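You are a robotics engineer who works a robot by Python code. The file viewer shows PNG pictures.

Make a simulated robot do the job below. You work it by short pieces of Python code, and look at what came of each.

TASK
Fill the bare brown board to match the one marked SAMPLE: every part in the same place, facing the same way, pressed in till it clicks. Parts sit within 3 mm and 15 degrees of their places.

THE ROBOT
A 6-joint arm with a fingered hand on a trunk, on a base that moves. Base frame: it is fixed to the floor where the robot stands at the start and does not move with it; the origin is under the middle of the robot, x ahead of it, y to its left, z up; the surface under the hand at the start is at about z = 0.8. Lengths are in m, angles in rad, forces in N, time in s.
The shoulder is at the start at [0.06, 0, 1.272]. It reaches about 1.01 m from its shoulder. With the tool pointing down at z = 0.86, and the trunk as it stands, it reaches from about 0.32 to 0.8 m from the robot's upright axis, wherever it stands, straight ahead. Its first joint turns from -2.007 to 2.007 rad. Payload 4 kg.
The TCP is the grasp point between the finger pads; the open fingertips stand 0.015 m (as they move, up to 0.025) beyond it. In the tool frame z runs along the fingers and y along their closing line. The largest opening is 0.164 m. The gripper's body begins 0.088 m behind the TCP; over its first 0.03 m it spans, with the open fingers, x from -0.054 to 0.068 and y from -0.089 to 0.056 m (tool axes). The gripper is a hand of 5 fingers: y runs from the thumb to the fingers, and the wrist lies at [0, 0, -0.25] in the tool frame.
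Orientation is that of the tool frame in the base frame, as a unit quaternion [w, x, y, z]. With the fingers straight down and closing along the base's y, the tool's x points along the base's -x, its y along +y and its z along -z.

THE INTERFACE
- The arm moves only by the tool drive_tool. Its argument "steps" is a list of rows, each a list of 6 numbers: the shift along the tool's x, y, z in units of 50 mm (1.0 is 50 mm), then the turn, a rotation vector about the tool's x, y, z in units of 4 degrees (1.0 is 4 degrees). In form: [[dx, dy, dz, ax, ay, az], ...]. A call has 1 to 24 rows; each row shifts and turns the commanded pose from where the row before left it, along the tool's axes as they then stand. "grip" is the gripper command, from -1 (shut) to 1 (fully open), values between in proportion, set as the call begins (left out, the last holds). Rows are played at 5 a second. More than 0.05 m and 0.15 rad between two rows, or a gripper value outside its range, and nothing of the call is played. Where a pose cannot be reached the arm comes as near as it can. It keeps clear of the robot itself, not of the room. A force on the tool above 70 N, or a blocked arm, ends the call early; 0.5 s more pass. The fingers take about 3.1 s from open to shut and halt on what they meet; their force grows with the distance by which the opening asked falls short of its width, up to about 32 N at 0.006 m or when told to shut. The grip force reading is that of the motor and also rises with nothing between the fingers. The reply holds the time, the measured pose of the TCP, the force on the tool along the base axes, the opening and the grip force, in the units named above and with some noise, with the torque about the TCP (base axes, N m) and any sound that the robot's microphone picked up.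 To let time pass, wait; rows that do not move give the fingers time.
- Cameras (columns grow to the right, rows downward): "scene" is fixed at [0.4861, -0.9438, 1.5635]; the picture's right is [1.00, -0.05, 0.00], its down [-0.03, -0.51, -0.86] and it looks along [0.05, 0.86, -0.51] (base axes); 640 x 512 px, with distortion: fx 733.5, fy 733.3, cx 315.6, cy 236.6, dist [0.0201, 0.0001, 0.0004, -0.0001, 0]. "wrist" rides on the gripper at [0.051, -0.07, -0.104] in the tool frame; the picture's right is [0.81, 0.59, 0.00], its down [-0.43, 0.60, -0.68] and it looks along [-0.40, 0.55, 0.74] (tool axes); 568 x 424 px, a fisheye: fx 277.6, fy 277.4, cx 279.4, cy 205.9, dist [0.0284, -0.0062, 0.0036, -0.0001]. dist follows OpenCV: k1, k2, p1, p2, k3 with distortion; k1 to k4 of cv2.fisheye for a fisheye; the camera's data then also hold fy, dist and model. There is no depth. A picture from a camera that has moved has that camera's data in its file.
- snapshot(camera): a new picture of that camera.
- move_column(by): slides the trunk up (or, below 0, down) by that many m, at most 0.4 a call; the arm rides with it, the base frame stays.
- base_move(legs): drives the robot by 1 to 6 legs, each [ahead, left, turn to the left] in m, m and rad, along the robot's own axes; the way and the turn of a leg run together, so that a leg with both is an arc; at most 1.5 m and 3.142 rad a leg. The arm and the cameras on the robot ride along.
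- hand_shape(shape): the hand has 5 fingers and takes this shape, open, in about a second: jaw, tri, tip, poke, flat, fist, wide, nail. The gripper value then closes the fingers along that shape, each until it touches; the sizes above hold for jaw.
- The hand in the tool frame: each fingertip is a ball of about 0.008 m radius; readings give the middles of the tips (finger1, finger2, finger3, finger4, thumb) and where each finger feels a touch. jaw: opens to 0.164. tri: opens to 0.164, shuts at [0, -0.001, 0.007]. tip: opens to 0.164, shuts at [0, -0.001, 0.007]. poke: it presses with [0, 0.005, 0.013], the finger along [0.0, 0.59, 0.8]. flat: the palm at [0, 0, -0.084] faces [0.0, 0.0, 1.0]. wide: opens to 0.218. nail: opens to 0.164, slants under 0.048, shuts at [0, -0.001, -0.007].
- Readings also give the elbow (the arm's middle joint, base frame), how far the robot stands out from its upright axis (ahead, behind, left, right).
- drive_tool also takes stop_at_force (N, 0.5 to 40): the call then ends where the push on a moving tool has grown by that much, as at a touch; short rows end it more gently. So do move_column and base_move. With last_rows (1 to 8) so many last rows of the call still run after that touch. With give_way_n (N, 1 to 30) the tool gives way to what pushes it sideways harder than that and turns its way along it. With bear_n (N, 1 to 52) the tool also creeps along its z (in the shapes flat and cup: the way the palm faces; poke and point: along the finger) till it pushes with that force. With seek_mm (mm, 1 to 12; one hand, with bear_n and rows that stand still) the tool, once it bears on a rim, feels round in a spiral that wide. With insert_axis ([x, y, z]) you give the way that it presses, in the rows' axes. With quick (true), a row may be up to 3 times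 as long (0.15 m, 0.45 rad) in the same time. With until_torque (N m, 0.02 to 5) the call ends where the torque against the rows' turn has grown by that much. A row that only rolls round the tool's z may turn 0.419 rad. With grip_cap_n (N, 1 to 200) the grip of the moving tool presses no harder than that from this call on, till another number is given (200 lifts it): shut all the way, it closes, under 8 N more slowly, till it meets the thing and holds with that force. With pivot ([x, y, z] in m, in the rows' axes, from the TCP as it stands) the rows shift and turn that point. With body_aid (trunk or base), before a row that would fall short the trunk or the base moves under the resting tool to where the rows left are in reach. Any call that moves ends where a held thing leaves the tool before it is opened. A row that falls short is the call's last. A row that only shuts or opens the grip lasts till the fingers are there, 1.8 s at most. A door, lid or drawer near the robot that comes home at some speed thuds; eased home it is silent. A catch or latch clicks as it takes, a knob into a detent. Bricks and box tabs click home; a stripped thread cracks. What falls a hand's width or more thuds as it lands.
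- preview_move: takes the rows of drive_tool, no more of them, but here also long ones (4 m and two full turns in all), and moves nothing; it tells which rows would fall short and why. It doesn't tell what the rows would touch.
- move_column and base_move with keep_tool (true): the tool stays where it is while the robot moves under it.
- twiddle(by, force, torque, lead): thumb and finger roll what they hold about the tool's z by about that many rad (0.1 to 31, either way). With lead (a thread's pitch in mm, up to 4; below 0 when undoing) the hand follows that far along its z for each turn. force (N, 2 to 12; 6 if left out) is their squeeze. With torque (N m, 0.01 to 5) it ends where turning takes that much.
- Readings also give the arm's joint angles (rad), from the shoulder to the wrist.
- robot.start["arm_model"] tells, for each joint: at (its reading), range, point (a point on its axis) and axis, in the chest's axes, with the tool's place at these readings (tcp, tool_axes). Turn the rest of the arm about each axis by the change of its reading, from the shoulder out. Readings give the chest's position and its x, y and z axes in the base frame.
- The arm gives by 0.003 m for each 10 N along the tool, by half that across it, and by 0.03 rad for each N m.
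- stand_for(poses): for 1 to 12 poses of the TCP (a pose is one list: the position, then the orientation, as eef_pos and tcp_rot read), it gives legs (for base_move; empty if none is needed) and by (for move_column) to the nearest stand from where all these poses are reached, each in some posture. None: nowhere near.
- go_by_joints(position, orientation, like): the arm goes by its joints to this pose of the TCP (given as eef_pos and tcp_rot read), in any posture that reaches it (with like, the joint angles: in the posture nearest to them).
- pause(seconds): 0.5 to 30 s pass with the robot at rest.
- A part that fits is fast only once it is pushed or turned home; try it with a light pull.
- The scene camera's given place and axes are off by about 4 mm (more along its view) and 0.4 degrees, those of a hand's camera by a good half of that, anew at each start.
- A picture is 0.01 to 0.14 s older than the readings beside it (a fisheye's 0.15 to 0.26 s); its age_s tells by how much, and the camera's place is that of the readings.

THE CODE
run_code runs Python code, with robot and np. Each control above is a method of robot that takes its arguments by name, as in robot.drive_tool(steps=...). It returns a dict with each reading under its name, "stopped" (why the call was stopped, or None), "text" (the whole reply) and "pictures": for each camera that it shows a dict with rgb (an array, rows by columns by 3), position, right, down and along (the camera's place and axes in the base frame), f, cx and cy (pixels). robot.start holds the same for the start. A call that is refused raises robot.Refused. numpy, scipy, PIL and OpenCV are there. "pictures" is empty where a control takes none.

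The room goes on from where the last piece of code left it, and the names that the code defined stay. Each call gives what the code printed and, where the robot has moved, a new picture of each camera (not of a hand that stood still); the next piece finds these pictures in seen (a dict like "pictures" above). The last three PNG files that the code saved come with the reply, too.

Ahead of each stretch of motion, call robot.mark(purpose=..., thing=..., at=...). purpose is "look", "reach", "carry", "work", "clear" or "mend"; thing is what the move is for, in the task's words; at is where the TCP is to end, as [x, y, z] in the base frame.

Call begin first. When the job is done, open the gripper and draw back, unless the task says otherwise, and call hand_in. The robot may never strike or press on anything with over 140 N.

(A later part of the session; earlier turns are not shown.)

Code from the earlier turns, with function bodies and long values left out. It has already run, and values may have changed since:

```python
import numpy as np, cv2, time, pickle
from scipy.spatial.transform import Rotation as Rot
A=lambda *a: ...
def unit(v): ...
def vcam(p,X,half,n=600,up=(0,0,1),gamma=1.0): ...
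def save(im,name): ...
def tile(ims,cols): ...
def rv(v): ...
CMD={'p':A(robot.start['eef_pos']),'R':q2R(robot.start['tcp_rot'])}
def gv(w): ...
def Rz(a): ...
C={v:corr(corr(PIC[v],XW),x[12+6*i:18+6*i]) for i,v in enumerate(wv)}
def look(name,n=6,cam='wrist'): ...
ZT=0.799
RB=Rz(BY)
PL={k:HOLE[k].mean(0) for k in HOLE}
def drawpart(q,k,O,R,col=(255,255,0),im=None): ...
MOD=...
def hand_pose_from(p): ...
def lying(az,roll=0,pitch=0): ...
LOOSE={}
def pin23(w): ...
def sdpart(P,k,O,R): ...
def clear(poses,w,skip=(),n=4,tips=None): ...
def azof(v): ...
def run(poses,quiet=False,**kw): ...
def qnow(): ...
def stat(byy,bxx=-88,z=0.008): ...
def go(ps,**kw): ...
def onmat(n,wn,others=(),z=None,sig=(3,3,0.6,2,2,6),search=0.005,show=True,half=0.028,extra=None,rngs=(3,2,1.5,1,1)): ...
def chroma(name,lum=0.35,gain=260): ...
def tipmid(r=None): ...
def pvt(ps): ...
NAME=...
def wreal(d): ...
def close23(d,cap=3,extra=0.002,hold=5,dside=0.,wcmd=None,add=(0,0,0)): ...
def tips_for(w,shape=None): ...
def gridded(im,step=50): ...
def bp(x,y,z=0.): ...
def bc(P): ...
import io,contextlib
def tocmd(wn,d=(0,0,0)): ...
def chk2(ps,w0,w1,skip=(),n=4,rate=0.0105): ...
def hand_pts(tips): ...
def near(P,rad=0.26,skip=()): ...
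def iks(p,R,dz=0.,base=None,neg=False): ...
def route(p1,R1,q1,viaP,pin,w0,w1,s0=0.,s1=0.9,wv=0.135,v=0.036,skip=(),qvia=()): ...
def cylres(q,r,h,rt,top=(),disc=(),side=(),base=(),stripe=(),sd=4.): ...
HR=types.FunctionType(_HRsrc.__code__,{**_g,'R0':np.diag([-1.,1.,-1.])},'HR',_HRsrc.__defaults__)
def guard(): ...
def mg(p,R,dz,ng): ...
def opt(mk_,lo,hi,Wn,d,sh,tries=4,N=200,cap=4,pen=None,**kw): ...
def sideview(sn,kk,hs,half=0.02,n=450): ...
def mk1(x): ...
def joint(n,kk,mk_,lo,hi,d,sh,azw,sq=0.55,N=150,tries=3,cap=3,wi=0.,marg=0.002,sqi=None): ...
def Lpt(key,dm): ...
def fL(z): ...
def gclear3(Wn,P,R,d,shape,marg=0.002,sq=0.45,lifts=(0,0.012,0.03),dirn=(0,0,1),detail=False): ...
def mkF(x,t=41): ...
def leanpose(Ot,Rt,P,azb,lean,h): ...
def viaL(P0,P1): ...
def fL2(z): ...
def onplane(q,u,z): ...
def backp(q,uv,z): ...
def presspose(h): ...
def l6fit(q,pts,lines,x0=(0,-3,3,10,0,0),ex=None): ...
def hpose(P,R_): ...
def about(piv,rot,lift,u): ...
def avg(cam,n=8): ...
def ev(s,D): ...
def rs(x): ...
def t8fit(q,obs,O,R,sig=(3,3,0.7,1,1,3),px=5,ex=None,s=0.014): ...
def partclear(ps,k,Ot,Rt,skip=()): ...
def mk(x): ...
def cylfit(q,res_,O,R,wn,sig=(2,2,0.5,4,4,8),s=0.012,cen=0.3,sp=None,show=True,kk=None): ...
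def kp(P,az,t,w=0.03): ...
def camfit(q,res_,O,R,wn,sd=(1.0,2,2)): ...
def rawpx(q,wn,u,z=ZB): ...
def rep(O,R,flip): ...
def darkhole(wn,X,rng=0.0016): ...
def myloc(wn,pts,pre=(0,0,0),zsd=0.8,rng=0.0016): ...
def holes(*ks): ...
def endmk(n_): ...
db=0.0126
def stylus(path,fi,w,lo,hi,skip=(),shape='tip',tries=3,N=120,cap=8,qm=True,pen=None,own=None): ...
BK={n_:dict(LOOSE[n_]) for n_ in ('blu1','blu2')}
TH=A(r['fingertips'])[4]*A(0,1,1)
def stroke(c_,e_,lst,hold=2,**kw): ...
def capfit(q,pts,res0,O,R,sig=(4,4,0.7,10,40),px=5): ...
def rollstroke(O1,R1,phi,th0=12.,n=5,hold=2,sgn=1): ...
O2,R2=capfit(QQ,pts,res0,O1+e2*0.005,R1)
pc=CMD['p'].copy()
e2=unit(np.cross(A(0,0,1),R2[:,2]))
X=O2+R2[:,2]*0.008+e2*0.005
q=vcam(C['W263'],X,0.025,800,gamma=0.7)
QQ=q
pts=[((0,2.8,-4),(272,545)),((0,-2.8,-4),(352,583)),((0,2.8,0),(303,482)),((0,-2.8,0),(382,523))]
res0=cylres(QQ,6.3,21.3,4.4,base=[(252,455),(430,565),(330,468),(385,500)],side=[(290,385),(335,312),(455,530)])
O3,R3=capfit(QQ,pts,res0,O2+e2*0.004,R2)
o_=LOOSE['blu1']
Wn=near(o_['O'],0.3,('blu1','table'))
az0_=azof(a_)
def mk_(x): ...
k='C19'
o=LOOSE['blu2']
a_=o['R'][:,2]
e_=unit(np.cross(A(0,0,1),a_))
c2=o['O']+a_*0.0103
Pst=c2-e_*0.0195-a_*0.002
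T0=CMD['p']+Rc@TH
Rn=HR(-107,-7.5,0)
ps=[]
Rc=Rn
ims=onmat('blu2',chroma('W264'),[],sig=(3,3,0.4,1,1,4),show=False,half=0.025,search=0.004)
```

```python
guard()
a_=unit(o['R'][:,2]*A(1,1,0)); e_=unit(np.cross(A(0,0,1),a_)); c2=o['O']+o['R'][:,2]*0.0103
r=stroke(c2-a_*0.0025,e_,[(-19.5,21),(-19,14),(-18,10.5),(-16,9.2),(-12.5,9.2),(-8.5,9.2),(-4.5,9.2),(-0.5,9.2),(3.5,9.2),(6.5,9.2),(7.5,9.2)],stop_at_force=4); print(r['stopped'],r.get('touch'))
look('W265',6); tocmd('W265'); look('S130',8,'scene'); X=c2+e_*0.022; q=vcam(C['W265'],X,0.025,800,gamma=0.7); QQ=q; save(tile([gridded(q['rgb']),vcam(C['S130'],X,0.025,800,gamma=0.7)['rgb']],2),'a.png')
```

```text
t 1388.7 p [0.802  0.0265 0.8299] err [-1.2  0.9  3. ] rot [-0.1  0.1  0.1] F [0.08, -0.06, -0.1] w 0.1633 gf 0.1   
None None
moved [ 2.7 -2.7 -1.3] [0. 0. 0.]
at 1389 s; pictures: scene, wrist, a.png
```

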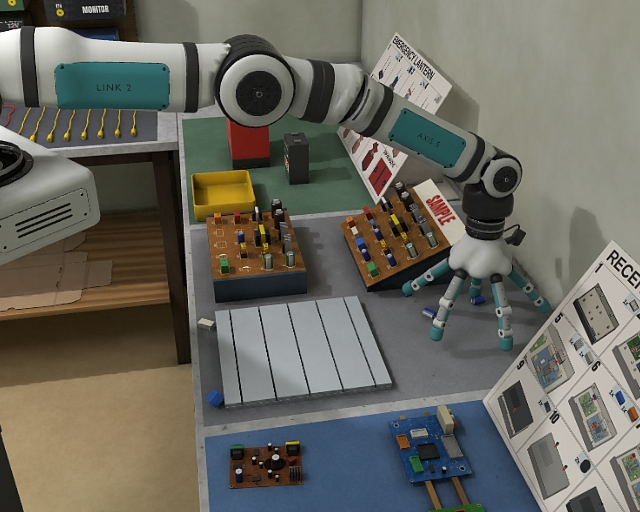

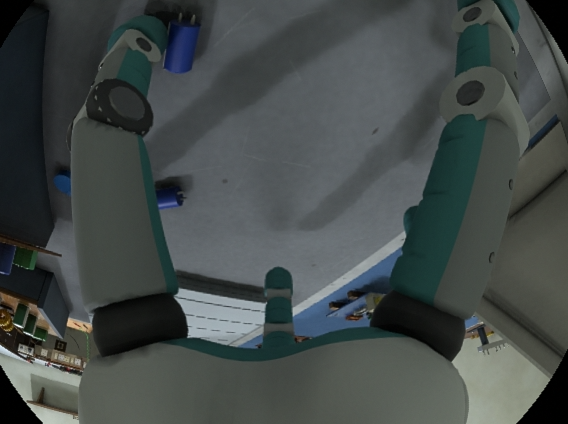

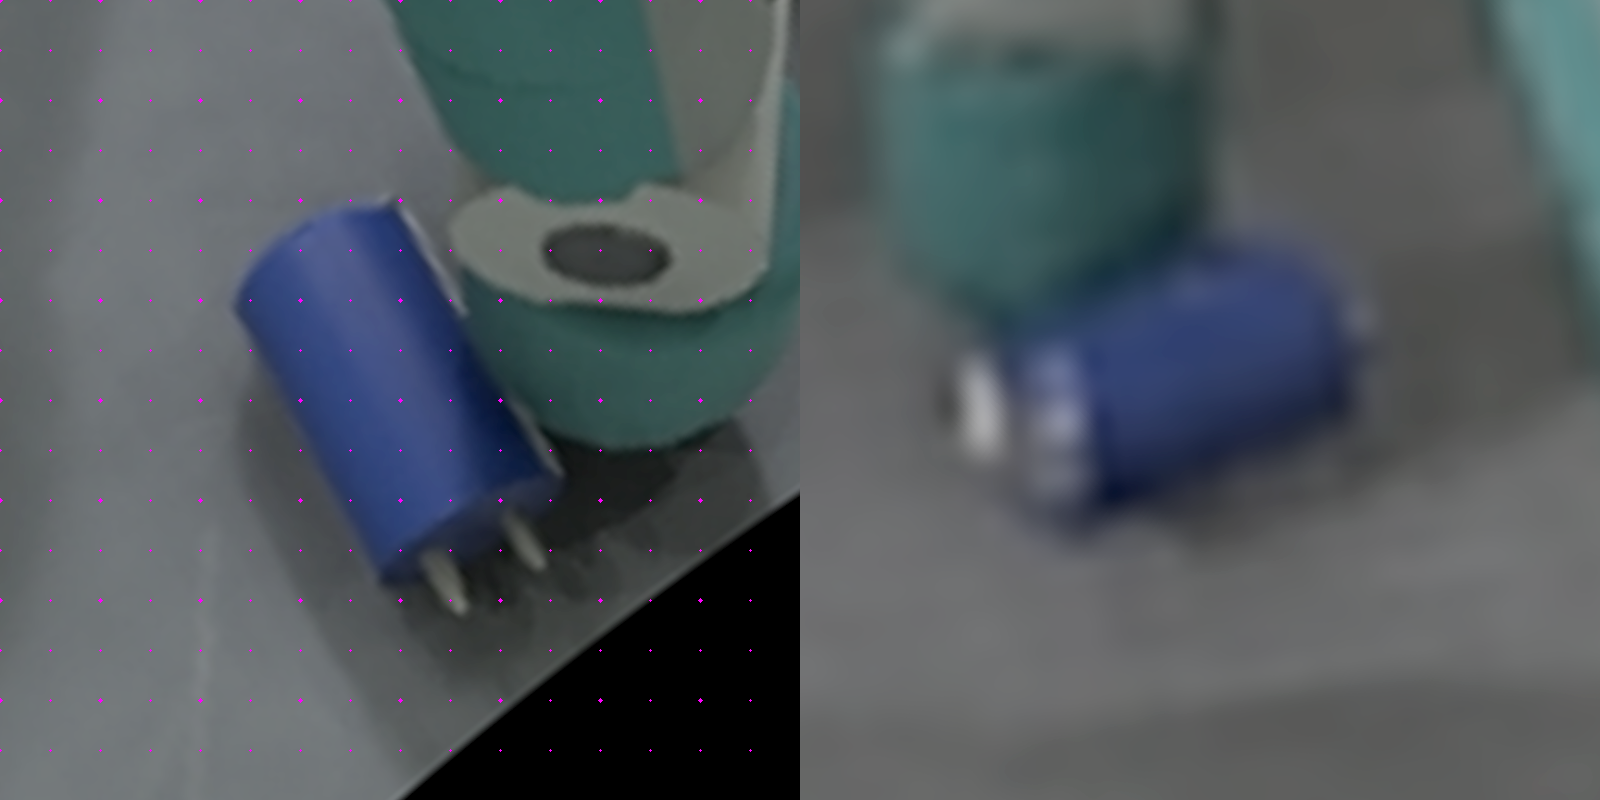

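```python
guard()
pts=[((0,2.8,-4),(543,568)),((0,-2.8,-4),(462,612)),((0,2.8,0),(507,515)),((0,-2.8,0),(427,556))]
res0=cylres(QQ,6.3,21.3,4.4,base=[(380,580),(560,478),(470,505)],top=[(236,305),(310,222),(385,203)],side=[(305,440),(360,545)])
O0_=o['O']+e_*0.022; O0_[2]=ZT+0.0063; R0_=lying(azof(a_),0); R0_=R0_ if R0_[:,1]@e_<0 else lying(azof(a_),180)
O1,R1=capfit(QQ,pts,res0,O0_,R0_); save(drawpart(QQ,'C13',O1,R1),'a.png')
Tt=CMD['p']+Rc@TH; print('thumb rel centre (push dir, axis, z)',np.round(A([(Tt-O1)@unit(np.cross(A(0,0,1),R1[:,2])),(Tt-O1)@R1[:,2]-0.0103,(Tt-O1)[2]])*1e3,1))
LOOSE['blu2'].update(O=O1,R=R1)
for az_ in (-65,-80,-95,-110):
    print(az_,[clear([(CMD['p']+Rz(az_)@A(s_,0,0),Rc)],0.164,skip=('blu2',),n=2) for s_ in (0.02,0.035)])
for azc in (205,190,175,160):
  for cx,cy in ((360,-235),(355,-250)):
    O_=bp(cx,cy,6.3)-Rz(azc)@A(0.0103,0,0); a2=Rz(azc)@A(1,0,0); Wn=near(O_,0.3,('blu1','blu2','table')); az0_=azc
    def mk_(x):
        P_=O_+a2*x[3]/1e3; P_[2]=ZT+0.0095; return P_,HR(az0_+x[0],x[1],x[2])
    f=io.StringIO()
    with contextlib.redirect_stdout(f): x,P_,R_=opt(mk_,(-15,14,-4,9),(15,40,4,13),Wn,db+0.001,'tip',pen=lambda x:0.08*abs(x[0])+0.03*x[1]+0.2*abs(x[2]),marg=0.003,cap=6,tries=1,N=30)
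    p_=P_-R_@pin23(0.04); print(azc,cx,cy,np.round(x),gclear3(Wn,P_,R_,db+0.001,'tip',marg=0.003),mg(p_,R_,0,False),np.round(iks(p_,R_)[0][6],2) if iks(p_,R_)[0] is not None else None)
```

```text
moved [-0.5 -0.2 -0.5 -7.8 -3.3] res [ 0.   0.4 -0.2  0.1  0.9 -0.3  0.7 -0.1  0.5  0.6  0.8  0.2 -0.8 -0.2  0.1  0. ]
centre [ 357.5 -209.8    5.8] az -162.4 stripe elev 176.7 (from the left of the top direction)
thumb rel centre (push dir, axis, z) [-14.8  -1.    3.4]
-65 [[(0.6, 'table', 'th.n', 0), (11.4, 'wall', 'f1.0', 0)], [(0.6, 'table', 'th.n', 0), (6.8, 'wall', 'f1.0', 0)]]
-80 [[(0.6, 'table', 'th.n', 0), (16.5, 'wall', 'f1.0', 0)], [(0.6, 'table', 'th.n', 0), (15.7, 'wall', 'f1.0', 0)]]
-95 [[(0.6, 'table', 'th.n', 0), (21.8, 'wall', 'f1.0', 0)], [(0.6, 'table', 'th.n', 0), (24.8, 'wall', 'f1.0', 0)]]
-110 [[(0.6, 'table', 'th.n', 0), (26.7, 'wall', 'f1.0', 0)], [(0.6, 'table', 'th.n', 0), (31.8, 'blu1', 'f4.0', 0)]]
205 360 -235 [-15.  14.   0.  13.] (6.0, 'wall', 'body.2') -0.08(q6) -3.08
205 355 -250 [-12.  14.  -0.  11.] (6.1, 'wall', 'body.2') -0.11(q6) 3.11
190 360 -235 [-0. 15. -0. 11.] (6.0, 'wall', 'body.2') -0.07(q6) -3.08
190 355 -250 [ 0. 14. -0.  9.] (6.8, 'wall', 'body.2') -0.10(q6) -3.1
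175 360 -235 [-0. 14. -0. 11.] (10.1, 'mat', 'idle') 0.26(q6) -2.74
175 355 -250 [-0. 14. -0. 11.] (10.1, 'mat', 'idle') 0.24(q6) -2.76
160 360 -235 [ 5. 14.  0. 13.] (6.0, 'wall', 'f4.0') 0.48(q6) -2.52
160 355 -250 [ 0. 18. -0. 13.] (6.0, 'wall', 'f4.0') 0.67(q6) -2.34
at 1389 s; pictures: a.png
```

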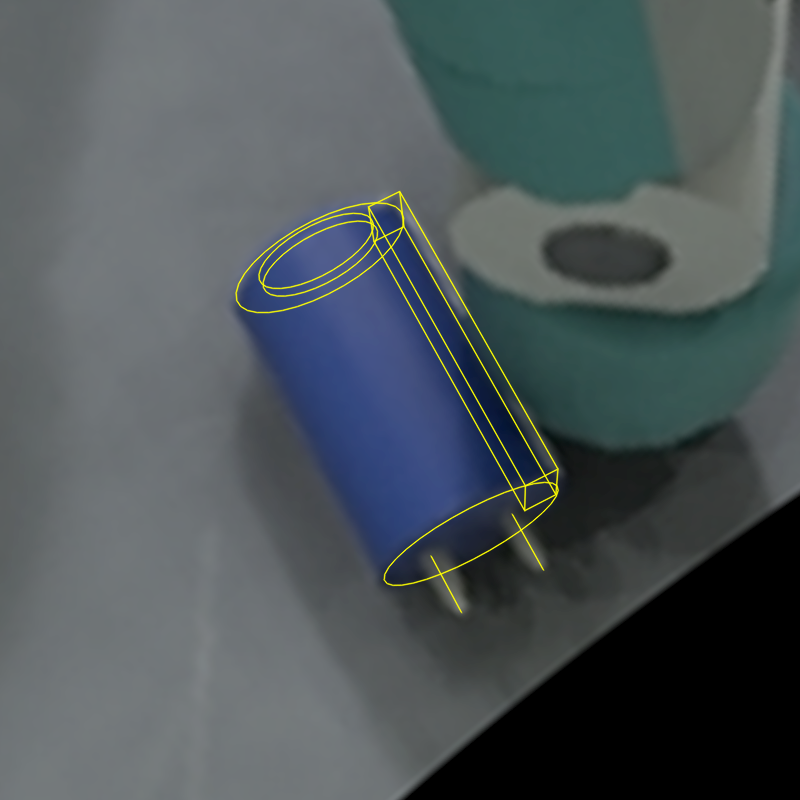

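```python
guard()
def arcstroke(azs,step=0.004,last=(0.6,0.25),hold=2):
    p_=CMD['p'].copy(); ps=[]
    for az_,f_ in zip(azs,[0.7]+[1]*(len(azs)-1-len(last))+list(last)):
        p_=p_+Rz(az_)@A(step*f_,0,0); ps.append((p_,CMD['R']))
    robot.mark(purpose='work',thing=NAME[k],at=list(ps[-1][0])); return run(ps+[ps[-1]]*hold,stop_at_force=4)
r=arcstroke([-69,-71,-74,-77,-79,-80])
look('W266',6); tocmd('W266'); X=O1+R1[:,2]*0.0103+Rz(-76)@A(0.018,0,0); q=vcam(C['W266'],X,0.025,800,gamma=0.7); QQ=q; save(gridded(q['rgb']),'a.png')
```

```text
t 1390.6 p [0.8063 0.0095 0.8304] err [-1.9  1.3  3.5] rot [-0.1  0.1  0.1] F [0.09, 0.16, 0.04] w 0.1633 gf 0.0   
moved [ 0.3 -3.3 -1.4] [ 0. -0.  0.]
at 1391 s; pictures: scene, wrist, a.png
```

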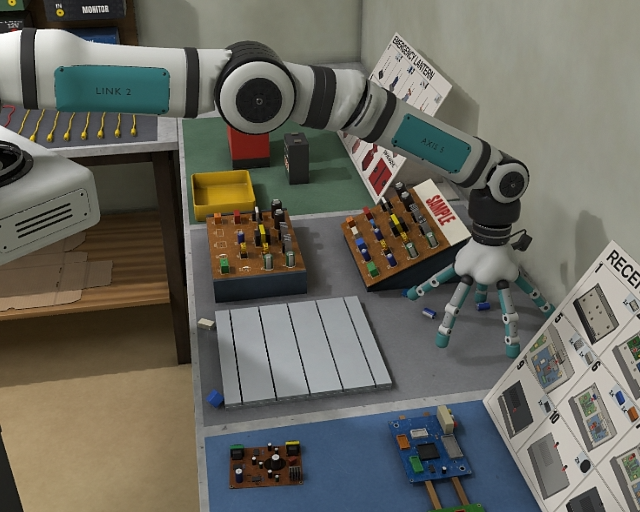

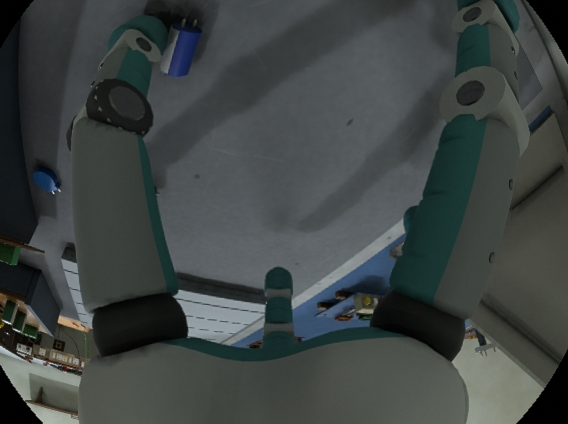

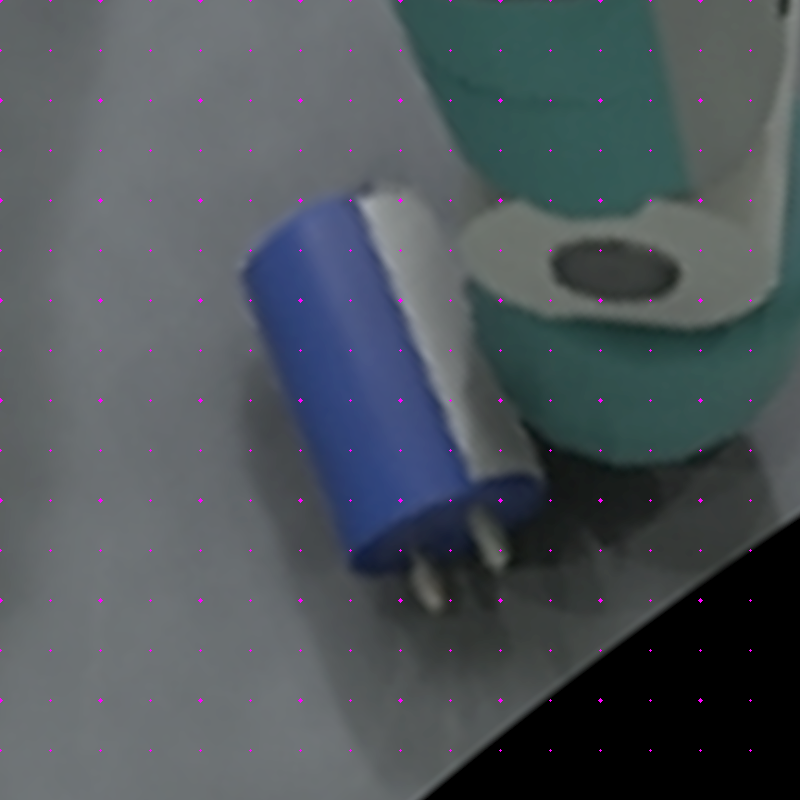

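```python
guard()
pts=[((0,2.8,-4),(503,570)),((0,-2.8,-4),(437,610)),((0,2.8,0),(478,510)),((0,-2.8,0),(415,553))]
res0=cylres(QQ,6.3,21.3,4.4,base=[(350,565),(547,485),(470,485),(400,520)],top=[(243,275),(300,212),(360,193)],side=[(290,410),(335,530)])
O2,R2=capfit(QQ,pts,res0,O1+Rz(-76)@A(0.018,0,0),R1); save(drawpart(QQ,'C13',O2,R2),'a.png')
def threl(O1,R1): Tt=CMD['p']+Rc@TH; print('thumb rel centre (push dir, axis, z)',np.round(A([(Tt-O1)@unit(np.cross(A(0,0,1),R1[:,2])),(Tt-O1)@R1[:,2]-0.0103,(Tt-O1)[2]])*1e3,1))
threl(O2,R2); LOOSE['blu2'].update(O=O2,R=R2)
for az_ in (-70,-85,-100):
    print(az_,[clear([(CMD['p']+Rz(az_)@A(s_,0,0),Rc)],0.164,skip=('blu2','table'),n=2) for s_ in (0.02,0.04)])
```

```text
moved [ -1.4  -0.3  -0.2  -6.1 -39.3] res [ 0.2 -0.2  0.3 -0.3  0.4 -0.2  0.1 -0.7  0.5  0.5  0.8 -0.1 -1.6 -1.5  0.1 -0.4 -0.5]
centre [ 358.4 -228.     5.6] az -168.5 stripe elev 137.4 (from the left of the top direction)
thumb rel centre (push dir, axis, z) [-14.9  -1.4   3.6]
-70 [[(10.3, 'wall', 'f1.0', 0), (18.8, 'blu1', 'f4.0', 0)], [(5.8, 'wall', 'f1.0', 0), (24.2, 'blu1', 'f4.0', 0)]]
-85 [[(15.5, 'wall', 'f1.0', 0), (21.5, 'blu1', 'f4.0', 0)], [(16.2, 'wall', 'f1.0', 0), (25.5, 'poster2', 'f2.1', 0)]]
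-100 [[(20.6, 'wall', 'f1.0', 0), (24.0, 'blu1', 'f4.0', 0)], [(22.3, 'poster2', 'f2.1', 0), (26.5, 'wall', 'f1.0', 0)]]
at 1391 s; pictures: a.png
```

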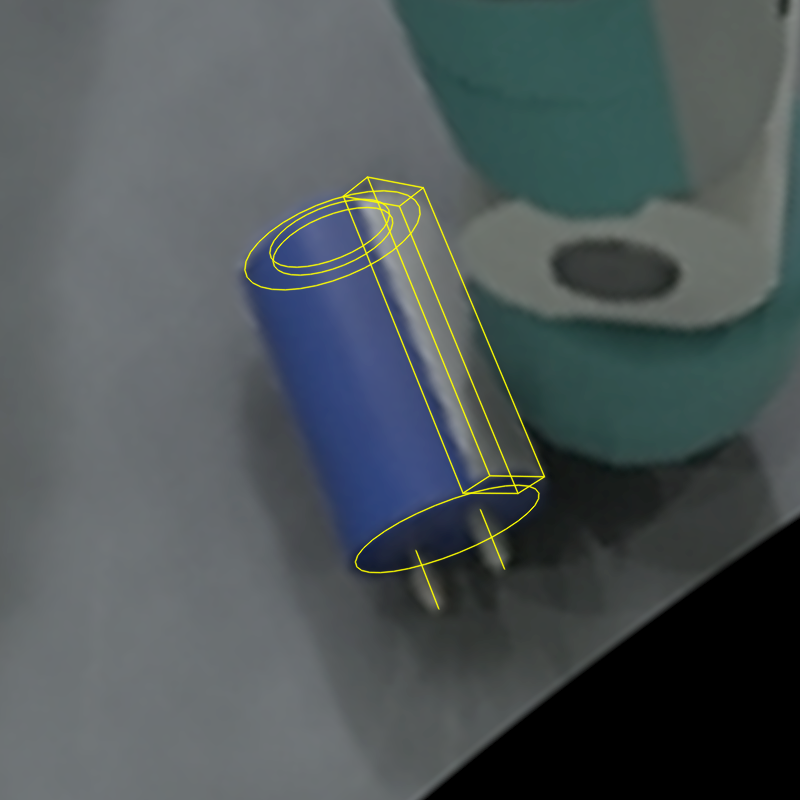

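```python
guard()
p_=CMD['p'].copy(); ps=[]
for az_,s_,z_ in ((-70,3,0),(-70,4,0),(-71,4,0),(-74,4,0.3),(-79,3.5,1.2),(-84,3.5,1.7),(-88,3,1.6),(-90,1.5,0.7)):
    p_=p_+Rz(az_)@A(s_/1e3,0,0)+A(0,0,z_/1e3); ps.append((p_,Rc))
print(chk2(ps,0.164,0.164,skip=('blu2','table'),n=2))
robot.mark(purpose='work',thing=NAME[k],at=list(ps[-1][0])); pc=CMD['p'].copy(); r=run(ps+[ps[-1]]*2,stop_at_force=4)
look('W267',6); tocmd('W267'); dX=(CMD['p']-pc)*A(0.92,0.92,0); X=O2+R2[:,2]*0.0103+dX; q=vcam(C['W267'],X,0.025,800,gamma=0.7); QQ=q; save(gridded(q['rgb']),'a.png')
```

```text
[(11.5, 'wall', 'f1.0', 4), (17.6, 'blu1', 'f4.0', 2)]
t 1392.8 p [ 0.8121 -0.0167  0.8336] err [-2.   0.8  1.2] rot [-0.1  0.1  0.1] F [-0.01, 0.05, -0.48] w 0.1633 gf 0.0   
moved [ 1.3 -2.2 -2.4] [0. 0. 0.]
at 1393 s; pictures: scene, wrist, a.png
```

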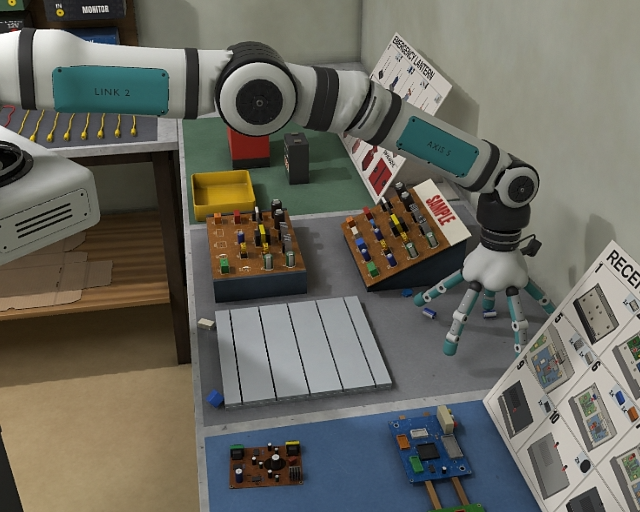

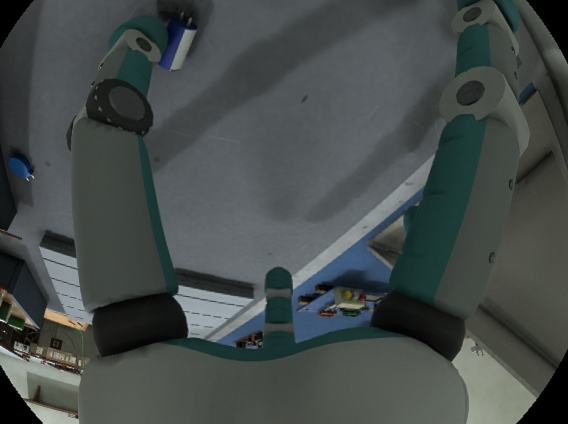

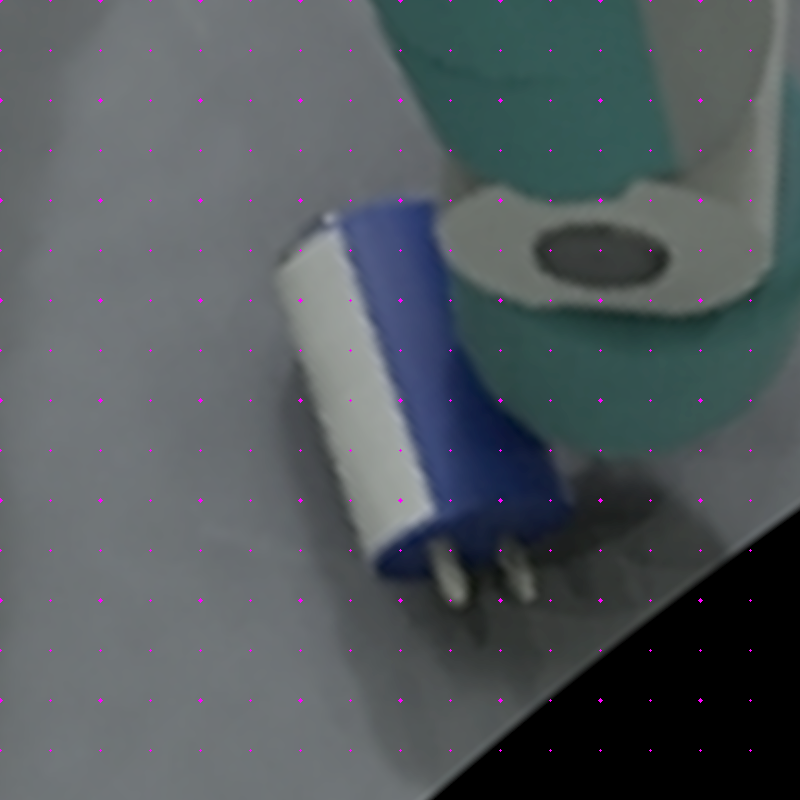

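```python
guard()
pts=[((0,2.8,-4),(462,605)),((0,-2.8,-4),(528,600)),((0,2.8,0),(438,542)),((0,-2.8,0),(508,540))]
res0=cylres(QQ,6.3,21.3,4.4,base=[(375,570),(573,515),(435,520),(500,505)],top=[(275,280),(345,213),(420,200)],side=[(555,460),(322,420)])
O3,R3=capfit(QQ,pts,res0,O2+dX,R2@Rz(-85)); save(drawpart(QQ,'C13',O3,R3),'a.png'); threl(O3,R3); LOOSE['blu2'].update(O=O3,R=R3)
a2=R3[:,2]; O_=O3; Wn=near(O_,0.3,('blu1','blu2','table')); az0_=azof(a2)%360
def mk_(x):
    P_=O_+a2*x[3]/1e3; P_[2]=ZT+0.0095; return P_,HR(az0_+x[0],x[1],x[2])
for yw in (0,-8,-14):
    for t_ in (14,22):
        P_,R_=mk_(A(yw,t_,0,11)); p_=P_-R_@pin23(0.04); print(yw,t_,gclear3(Wn,P_,R_,db+0.001,'tip',marg=0.003),mg(p_,R_,0,False),mg(p_,R_,-0.1,False))
Wx=dict(near(PL['C19'],0.25,('table',))); Wx['bC15']=lambda P:sdpart(P,'C15',PL['C15'],RB)
for az_ in (110,125,140,155,170):
    R_=HR(6.9+az_,35,0); P_=PL['C19']+A(0,0,0.0165); p_=P_-R_@pin23(0.03); print('C19',az_,gclear3(Wx,P_,R_,db,'tip',marg=0.002,sq=0.7),[(mg(p_,R_,z_,False),mg(p_,R_,z_,True)) for z_ in (0,-0.1)])
```

```text
moved [ -0.1   1.4  -0.   -3.6 -13.9] res [-0.1  0.1 -0.1 -0.3  0.4  0.4 -0.4 -0.2 -0.2 -0.   0.8 -0.2 -0.9 -1.4  0.3  0.4 -0.3]
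centre [ 360.8 -250.6    5.6] az -172.1 stripe elev 38.5 (from the left of the top direction)
thumb rel centre (push dir, axis, z) [-11.5  -0.7   9.1]
0 14 (4.9, 'wall', 'body.2') -0.05(q6) -0.06(q6)
0 22 (11.4, 'sample', 'f4.2') -0.01(q6) -0.02(q6)
-8 14 (10.1, 'mat', 'idle') 0.13(q6) 0.12(q6)
-8 22 (15.1, 'mat', 'idle') 0.25(q6) 0.22(q6)
-14 14 (10.1, 'mat', 'idle') 0.26(q6) 0.26(q6)
-14 22 (15.1, 'mat', 'idle') 0.43(q6) 0.39(q6)
C19 110 (7.8, 'bC13', 'f3.1') [('0.57(q5)', '0.22(q6)'), ('0.45(q5)', '0.32(q4)')]
C19 125 (8.1, 'board', 'f2.n') [('0.61(q3)', '0.22(q6)'), ('0.50(q3)', '0.38(q6)')]
C19 140 (8.1, 'board', 'f2.n') [('0.51(q3)', '0.17(q6)'), ('0.40(q3)', '0.40(q3)')]
C19 155 (8.1, 'board', 'f2.n') [('0.41(q3)', '0.07(q6)'), ('0.29(q3)', '0.29(q3)')]
C19 170 (8.1, 'board', 'f2.n') [('0.31(q3)', '-0.06(q6)'), ('0.19(q3)', '0.19(q3)')]
at 1393 s; pictures: a.png
```

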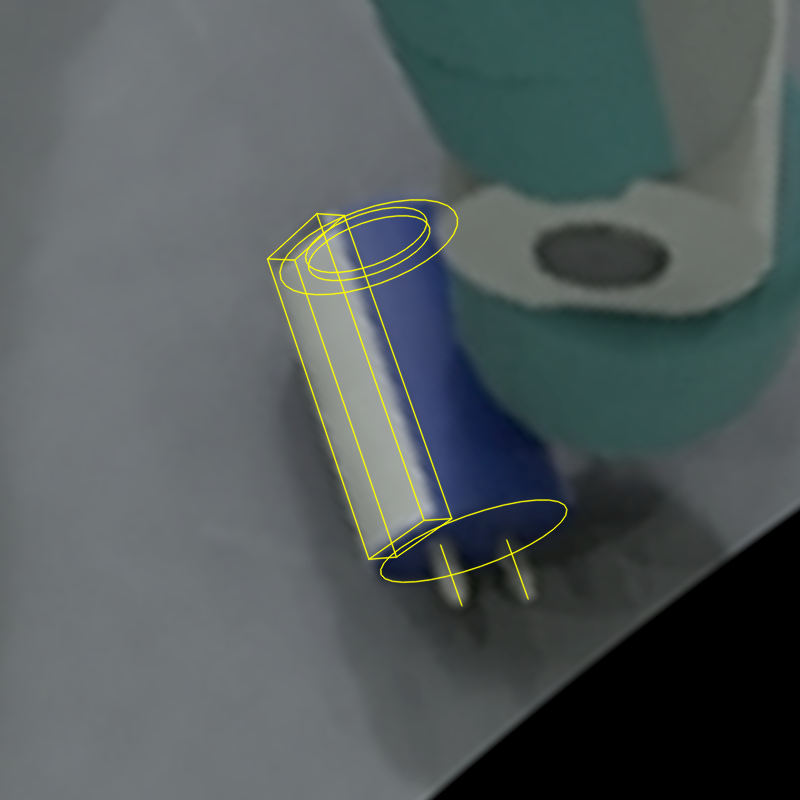

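```python
guard()
k='C15'; n0='blu1'; d=0.0126; o=LOOSE[n0]; o['O']=o['O']+A(-0.001,0.001,0); o['O'][2]=ZT+0.0063; a_=o['R'][:,2]; az0=azof(a_)
MOD['C15']['g']=[('c',6.3,0,20.7),('c',4.4,20.69,21.3),('b',-2.9,2.9,4.2,6.5,0.5,21.3)]; MOD['C19']['g']=list(MOD['C15']['g']); print(MOD['C15'],MOD['C19'])
LOOSE['blu1'].update(k='C15',g=MOD['C15']['g']); LOOSE['blu2'].update(k='C19',g=MOD['C19']['g'])
def mk(x):
    P_=o['O']+a_*x[3]/1e3; P_[2]=ZT+0.0097; return P_,HR(az0+x[0],x[1],x[2])
Wb=near(bp(-85,0,50),0.3,('table',))
for t_ in (14,18,22):
    P_,Rg=mk(A(2,t_,0,10)); print(t_,gclear3(near(P_,0.3,(n0,'table')),P_,Rg,d,'tip',marg=0.0035),[(byy,gclear3(Wb,stat(byy,-88.5,0.0097),HR(186.9,t_,0),d,'tip',marg=0.003,detail=True)[1]) for byy in (-22,-18,-12,25)])
P_,Rg=mk(A(2,19,0,10)); wo=wreal(d+0.007); pin_=pin23(wo); p1=P_+A(0,0,0.02)-Rg@pin_; q1,m_=iks(p1,Rg,neg=False); print(np.round(q1,2),m_,np.round(qnow(),2),np.round(bc(CMD['p'])),np.round(bc(p1)))
b1=bc(p1); b0=bc(CMD['p'])
ps=route(p1,Rg,q1,[(0.1,bp(b0[0]-6,b0[1]+2,b0[2]+35)),(0.3,bp(285,-305,125)),(0.6,bp(262,-290,135)),(0.86,bp(b1[0]-2,b1[1]-14,b1[2]+45))],A(0,0,0),0.164,wo,s0=0.08,s1=0.86,wv=0.3)
```

```text
{'g': [('c', 6.3, 0, 20.7), ('c', 4.4, 20.69, 21.3), ('b', -2.9, 2.9, 4.2, 6.5, 0.5, 21.3)], 'pitch': np.float64(5.604242004335996)} {'g': [('c', 6.3, 0, 20.7), ('c', 4.4, 20.69, 21.3), ('b', -2.9, 2.9, 4.2, 6.5, 0.5, 21.3)], 'pitch': np.float64(5.604242004335996)}
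14 (8.1, 'sample', 'f3.2') [(-22, (2.8, 'bL14', 'th.0')), (-18, (6.6, 'bL14', 'th.0')), (-12, (1.7, 'bC13', 'th.0')), (25, (6.5, 'bC13', 'th.0'))]
18 (6.3, 'sample', 'f3.2') [(-22, (4.1, 'bL14', 'th.0')), (-18, (7.7, 'bL14', 'th.0')), (-12, (2.6, 'bC13', 'th.0')), (25, (7.1, 'bC13', 'th.0'))]
22 (3.7, 'sample', 'f3.2s') [(-22, (5.7, 'bL14', 'th.0')), (-18, (9.1, 'bL14', 'th.0')), (-12, (4.4, 'bC13', 'th.0')), (25, (8.2, 'bC13', 'th.0'))]
[ 0.45  1.19  0.    1.29 -0.56  0.57 -1.61] 0.8446037913812198 [ 0.64  1.57  0.    0.5  -0.13  1.13  2.08] [ 325. -321.   33.] [ 272. -243.   44.]
19 rows every row is in reach [(6.7, 'sample', 'f3.2', 18), (7.7, 'blu2', 'th.n', 0), (13.0, 'blu1', 'f2.n', 18), (13.3, 'wall', 'f1.0', 0)]
at 1393 s; pictures: scene, wrist
```

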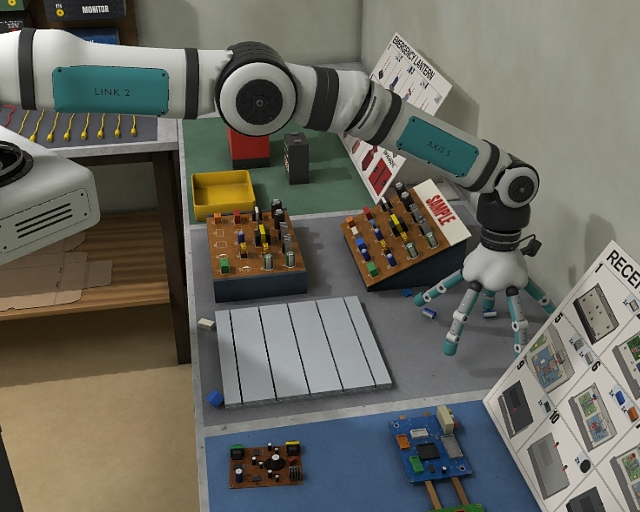

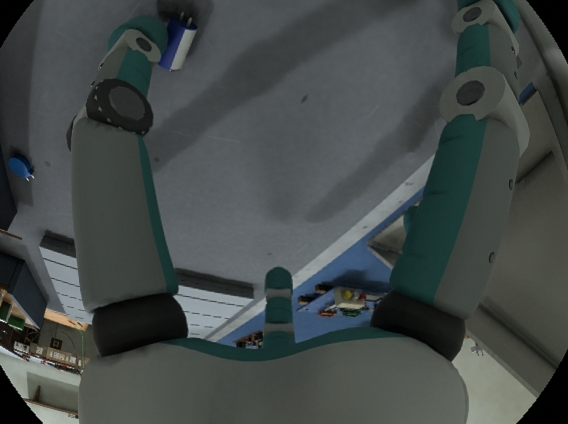

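```python
guard()
print(sorted(set(hand_pts(tips_for(0.04))[2])))
robot.mark(purpose='reach',thing=NAME[k],at=list(P_-Rg@pin_))
r=go(ps[:1]); r=go(ps[1:]+[ps[-1]]*2,grip=gv(wo))
look('W268',10); tocmd('W268'); look('S131',8,'scene')
ims=onmat(n0,chroma('W268'),[],sig=(3,3,0.4,1,1,4),show=False,half=0.025,search=0.004); save(tile(ims,2),'a.png')
hp,hR=hand_pose_from(C['W268']); print('tips in part',np.round((hp+A(r['fingertips'])@hR.T-o['O'])@o['R']*1e3,1).tolist())
```

```text
restored ['b0']
['body.0', 'body.1', 'body.2', 'cam.0', 'f1.0', 'f1.1', 'f1.2', 'f2.0', 'f2.1', 'f2.2', 'f2.n', 'f3.0', 'f3.1', 'f3.2', 'f3.n', 'f4.0', 'f4.1', 'f4.2', 'th.0', 'th.1', 'th.2', 'th.n']
t 1393.4 p [ 0.8107 -0.0153  0.848 ] err [-2.   1.9  2.9] rot [ 0.  -0.3  0. ] F [-0.3, -0.7, 0.0] w 0.1633 gf 0.0   
  q [0.635, 1.48, 0.0, 0.628, -0.133, 1.093, 2.082]
t 1397.8 p [0.7498 0.0541 0.846 ] err [-2.5  0.3  3.3] rot [-0.2 -0.1 -0.1] F [0.68, 0.09, -0.37] w 0.0402 gf 0.1   
  q [0.45, 1.169, 0.0, 1.319, -0.574, 0.562, -1.59]
moved [ 1.7 -3.5 -3.3] [0. 0. 0.]
blu1 centre [0.739  0.0659 0.8051] moved [ 1.2 -1.1 -0.1] az 137.5 pitch -0.0 roll 2.0 score 0.56
tips in part [[-56.2, 114.5, -38.6], [-23.0, 17.4, 12.4], [-25.4, -15.1, 11.2], [-64.5, -111.4, -38.3], [-40.6, 1.4, -37.0]]
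at 1398 s; pictures: scene, wrist, a.png
```

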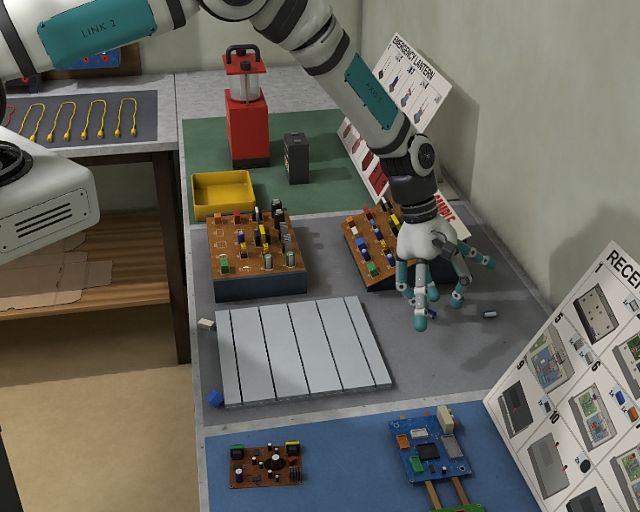

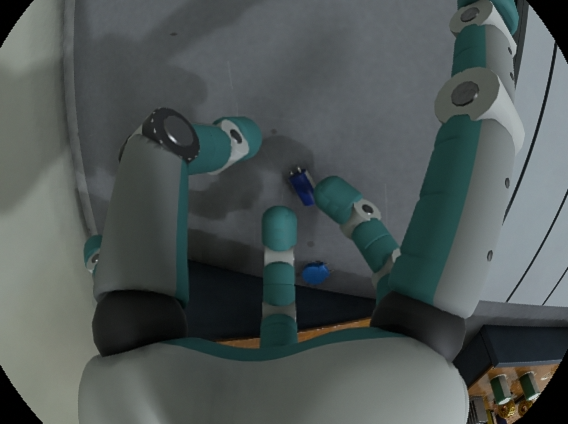

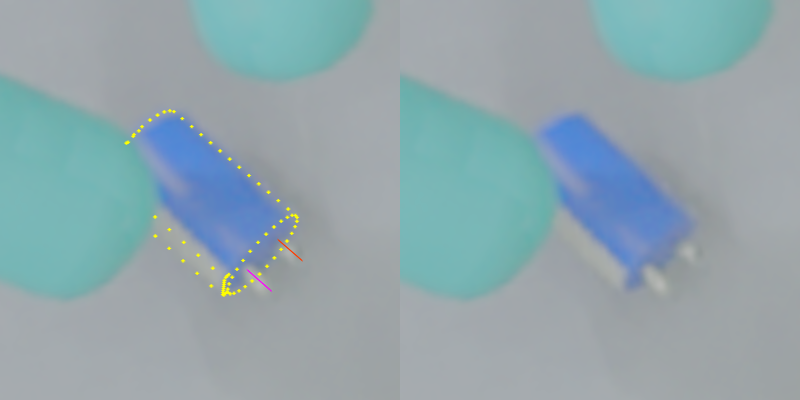

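```python
guard()
a_=o['R'][:,2]; az0=azof(a_); Wn=near(o['O'],0.3,(n0,'table'))
for x in ((0,19,0,10),(3,16,0,10),(5,16,0,10),(3,16,-2,10)):
    P_,Rg=mk(A(x)); print(x,gclear3(Wn,P_+A(-0.002,0.003,0),Rg,d,'tip',marg=0.0035))
P_,Rg=mk(A(3,16,0,10.0)); P_[2]-=0.001
def down(P_,Rg,us=(0.15,0.4,0.7,0.92,1),F=3.5):
    pin_=tipmid(); pc,Rc_=CMD['p'].copy(),CMD['R']; P0_=pc+Rc_@pin_; ps=[]
    for u in us:
        uu=min(1,2.5*u); Ru=rv(Rot.from_matrix(Rg@Rc_.T).as_rotvec()*uu)@Rc_; ps.append((P0_+(P_-P0_)*A(uu,uu,u)-Ru@pin_,Ru))
    r=run(ps+[ps[-1]]*2,stop_at_force=F); print(r['stopped'],r.get('touch')); return r
r=down(P_,Rg)
look('W269',8); tocmd('W269',(0,0,0.001))
ims=onmat(n0,chroma('W269'),[],sig=(3,3,0.8,1,1,3),show=False,half=0.022,search=0.002)
hp,hR=hand_pose_from(C['W269']); print('tips in part',np.round((hp+A(r['fingertips'])@hR.T-o['O'])@o['R']*1e3,1).tolist())
save(tile(ims,len(ims)),'a.png')
```

```text
(0, 19, 0, 10) (4.0, 'sample', 'f3.2')
(3, 16, 0, 10) (5.0, 'sample', 'f3.2')
(5, 16, 0, 10) (5.0, 'sample', 'f3.2')
(3, 16, -2, 10) (5.9, 'sample', 'f3.2')
t 1399.7 p [0.7519 0.0538 0.8228] err [-3.1  0.7  2.9] rot [-0.2 -0.4 -0.1] F [0.2, -0.06, -0.21] w 0.0402 gf 0.0   
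None None
moved [ 1.3 -2.2 -2. ] [0. 0. 1.]
blu1 centre [0.7396 0.0663 0.8049] moved [ 0.7  0.4 -0.2] az 134.5 pitch -0.1 roll 2.3 score 0.63
tips in part [[-32.5, 108.4, -53.0], [-2.4, 17.0, 9.1], [-4.9, -15.4, 11.1], [-40.1, -113.7, -30.3], [-17.8, -4.0, -39.1]]
at 1400 s; pictures: scene, wrist, a.png
```

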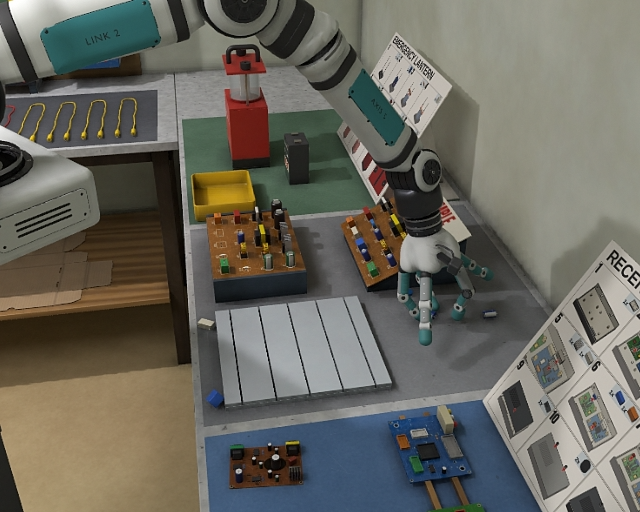

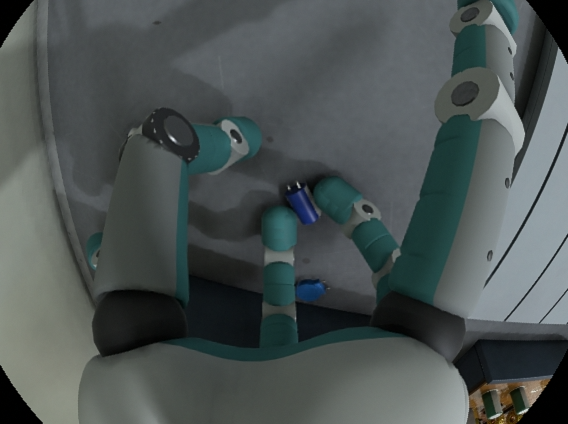

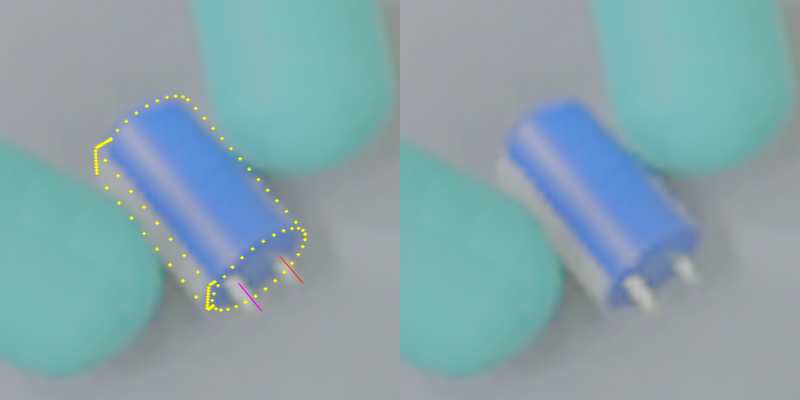

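```python
guard()
r=close23(d,cap=3.0,extra=0.0025,add=-o['R'][:,1]*0.0006-A(0,0,0.0011))
look('W270',8); tocmd('W270',(0,0,0.001)); QQ=vcam(C['W270'],o['O']+o['R'][:,2]*0.008,0.02,900,gamma=0.6); save(gridded(QQ['rgb']),'a.png')
```

```text
t 1401.6 p [0.7474 0.0577 0.8211] err [-2.9 -0.1  4.2] rot [-0.2 -0.4 -0.1] F [-0.3, 0.3, -0.3] w 0.0196 gf 3.3   {2: [6.0, 12.9, 7.9], 3: [-6.7, 13.7, 8.6]}
  tips [[11.3, 13.1, 5.2], [-12.7, 12.6, 5.8], [0.2, -14.1, 5.2]]
moved [ 2.  -2.1 -2.9] [0. 0. 1.]
at 1404 s; pictures: scene, wrist, a.png
```

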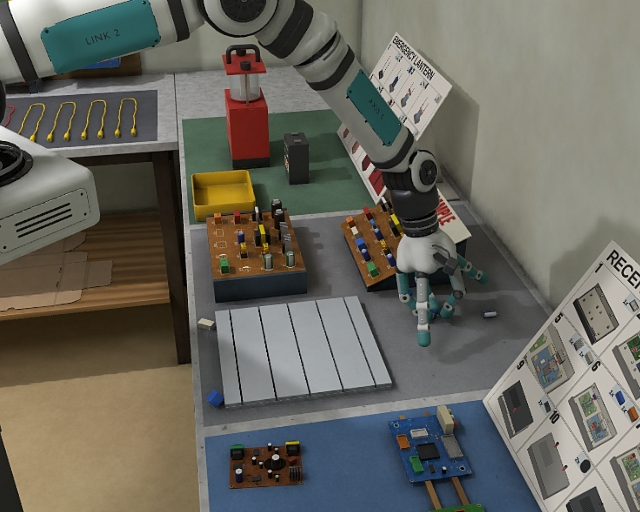

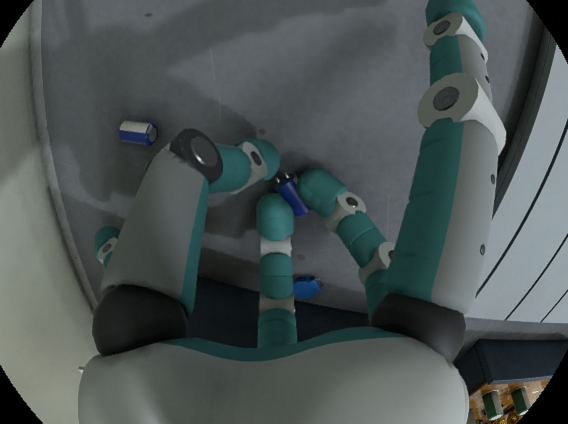

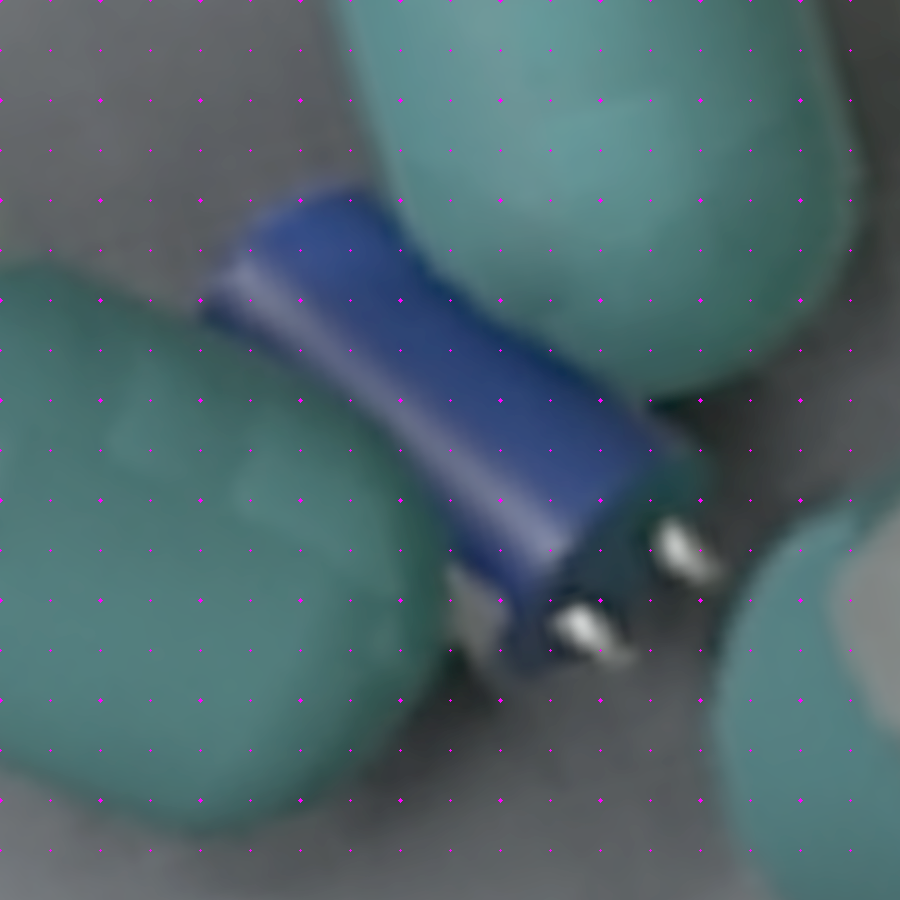

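```python
guard()
w1=wreal(d+0.0025); Rc=CMD['R']; pc=CMD['p'].copy(); d1=-Rc[:,1]*(pin23(w1)[1]-tipmid()[1]); print(w1,np.round(d1*1e3,1))
robot.mark(purpose='reach',thing=NAME[k],at=list(pc-A(0,0,0.002)))
r=run([(pc+d1*s_-A(0,0,h/1e3),Rc) for s_,h in ((0.25,0),(0.6,0),(0.9,0.6),(1,1.6),(1,2.1),(1,2.1))],grip=gv(w1)); print(r.get('touch'))
r=close23(d,cap=3.2,extra=0.003,add=o['R'][:,2]*0.001)
look('W271',5); tocmd('W271',(0,0,0.002)); QQ=vcam(C['W271'],o['O']+o['R'][:,2]*0.008,0.02,900,gamma=0.6); save(gridded(QQ['rgb']),'a.png')
```

```text
0.03214562776454576 [ 4.9 -4.1  1.8]
t 1405.6 p [0.7525 0.0552 0.8205] err [-2.7  1.5  3.9] rot [-0.2 -0.3 -0.1] F [-0.6, 0.1, 1.5] w 0.0337 gf 0.0   {3: [-9.2, 21.0, 15.0]}
[None, None, [-0.0092, 0.021, 0.015], None, None]
t 1407.4 p [0.7487 0.0589 0.819 ] err [-2.3  1.6  3.7] rot [-0.2 -0.4 -0.1] F [-1.2, 0.8, -0.4] w 0.0173 gf 3.3   {2: [6.3, 12.9, 8.3], 3: [-5.9, 12.4, 7.9]}
  tips [[11.6, 12.8, 5.8], [-11.6, 12.8, 5.4], [0.1, -12.7, 4.7]]
moved [ 1.5 -2.3 -1.5] [0. 0. 2.]
at 1407 s; pictures: scene, wrist, a.png
```

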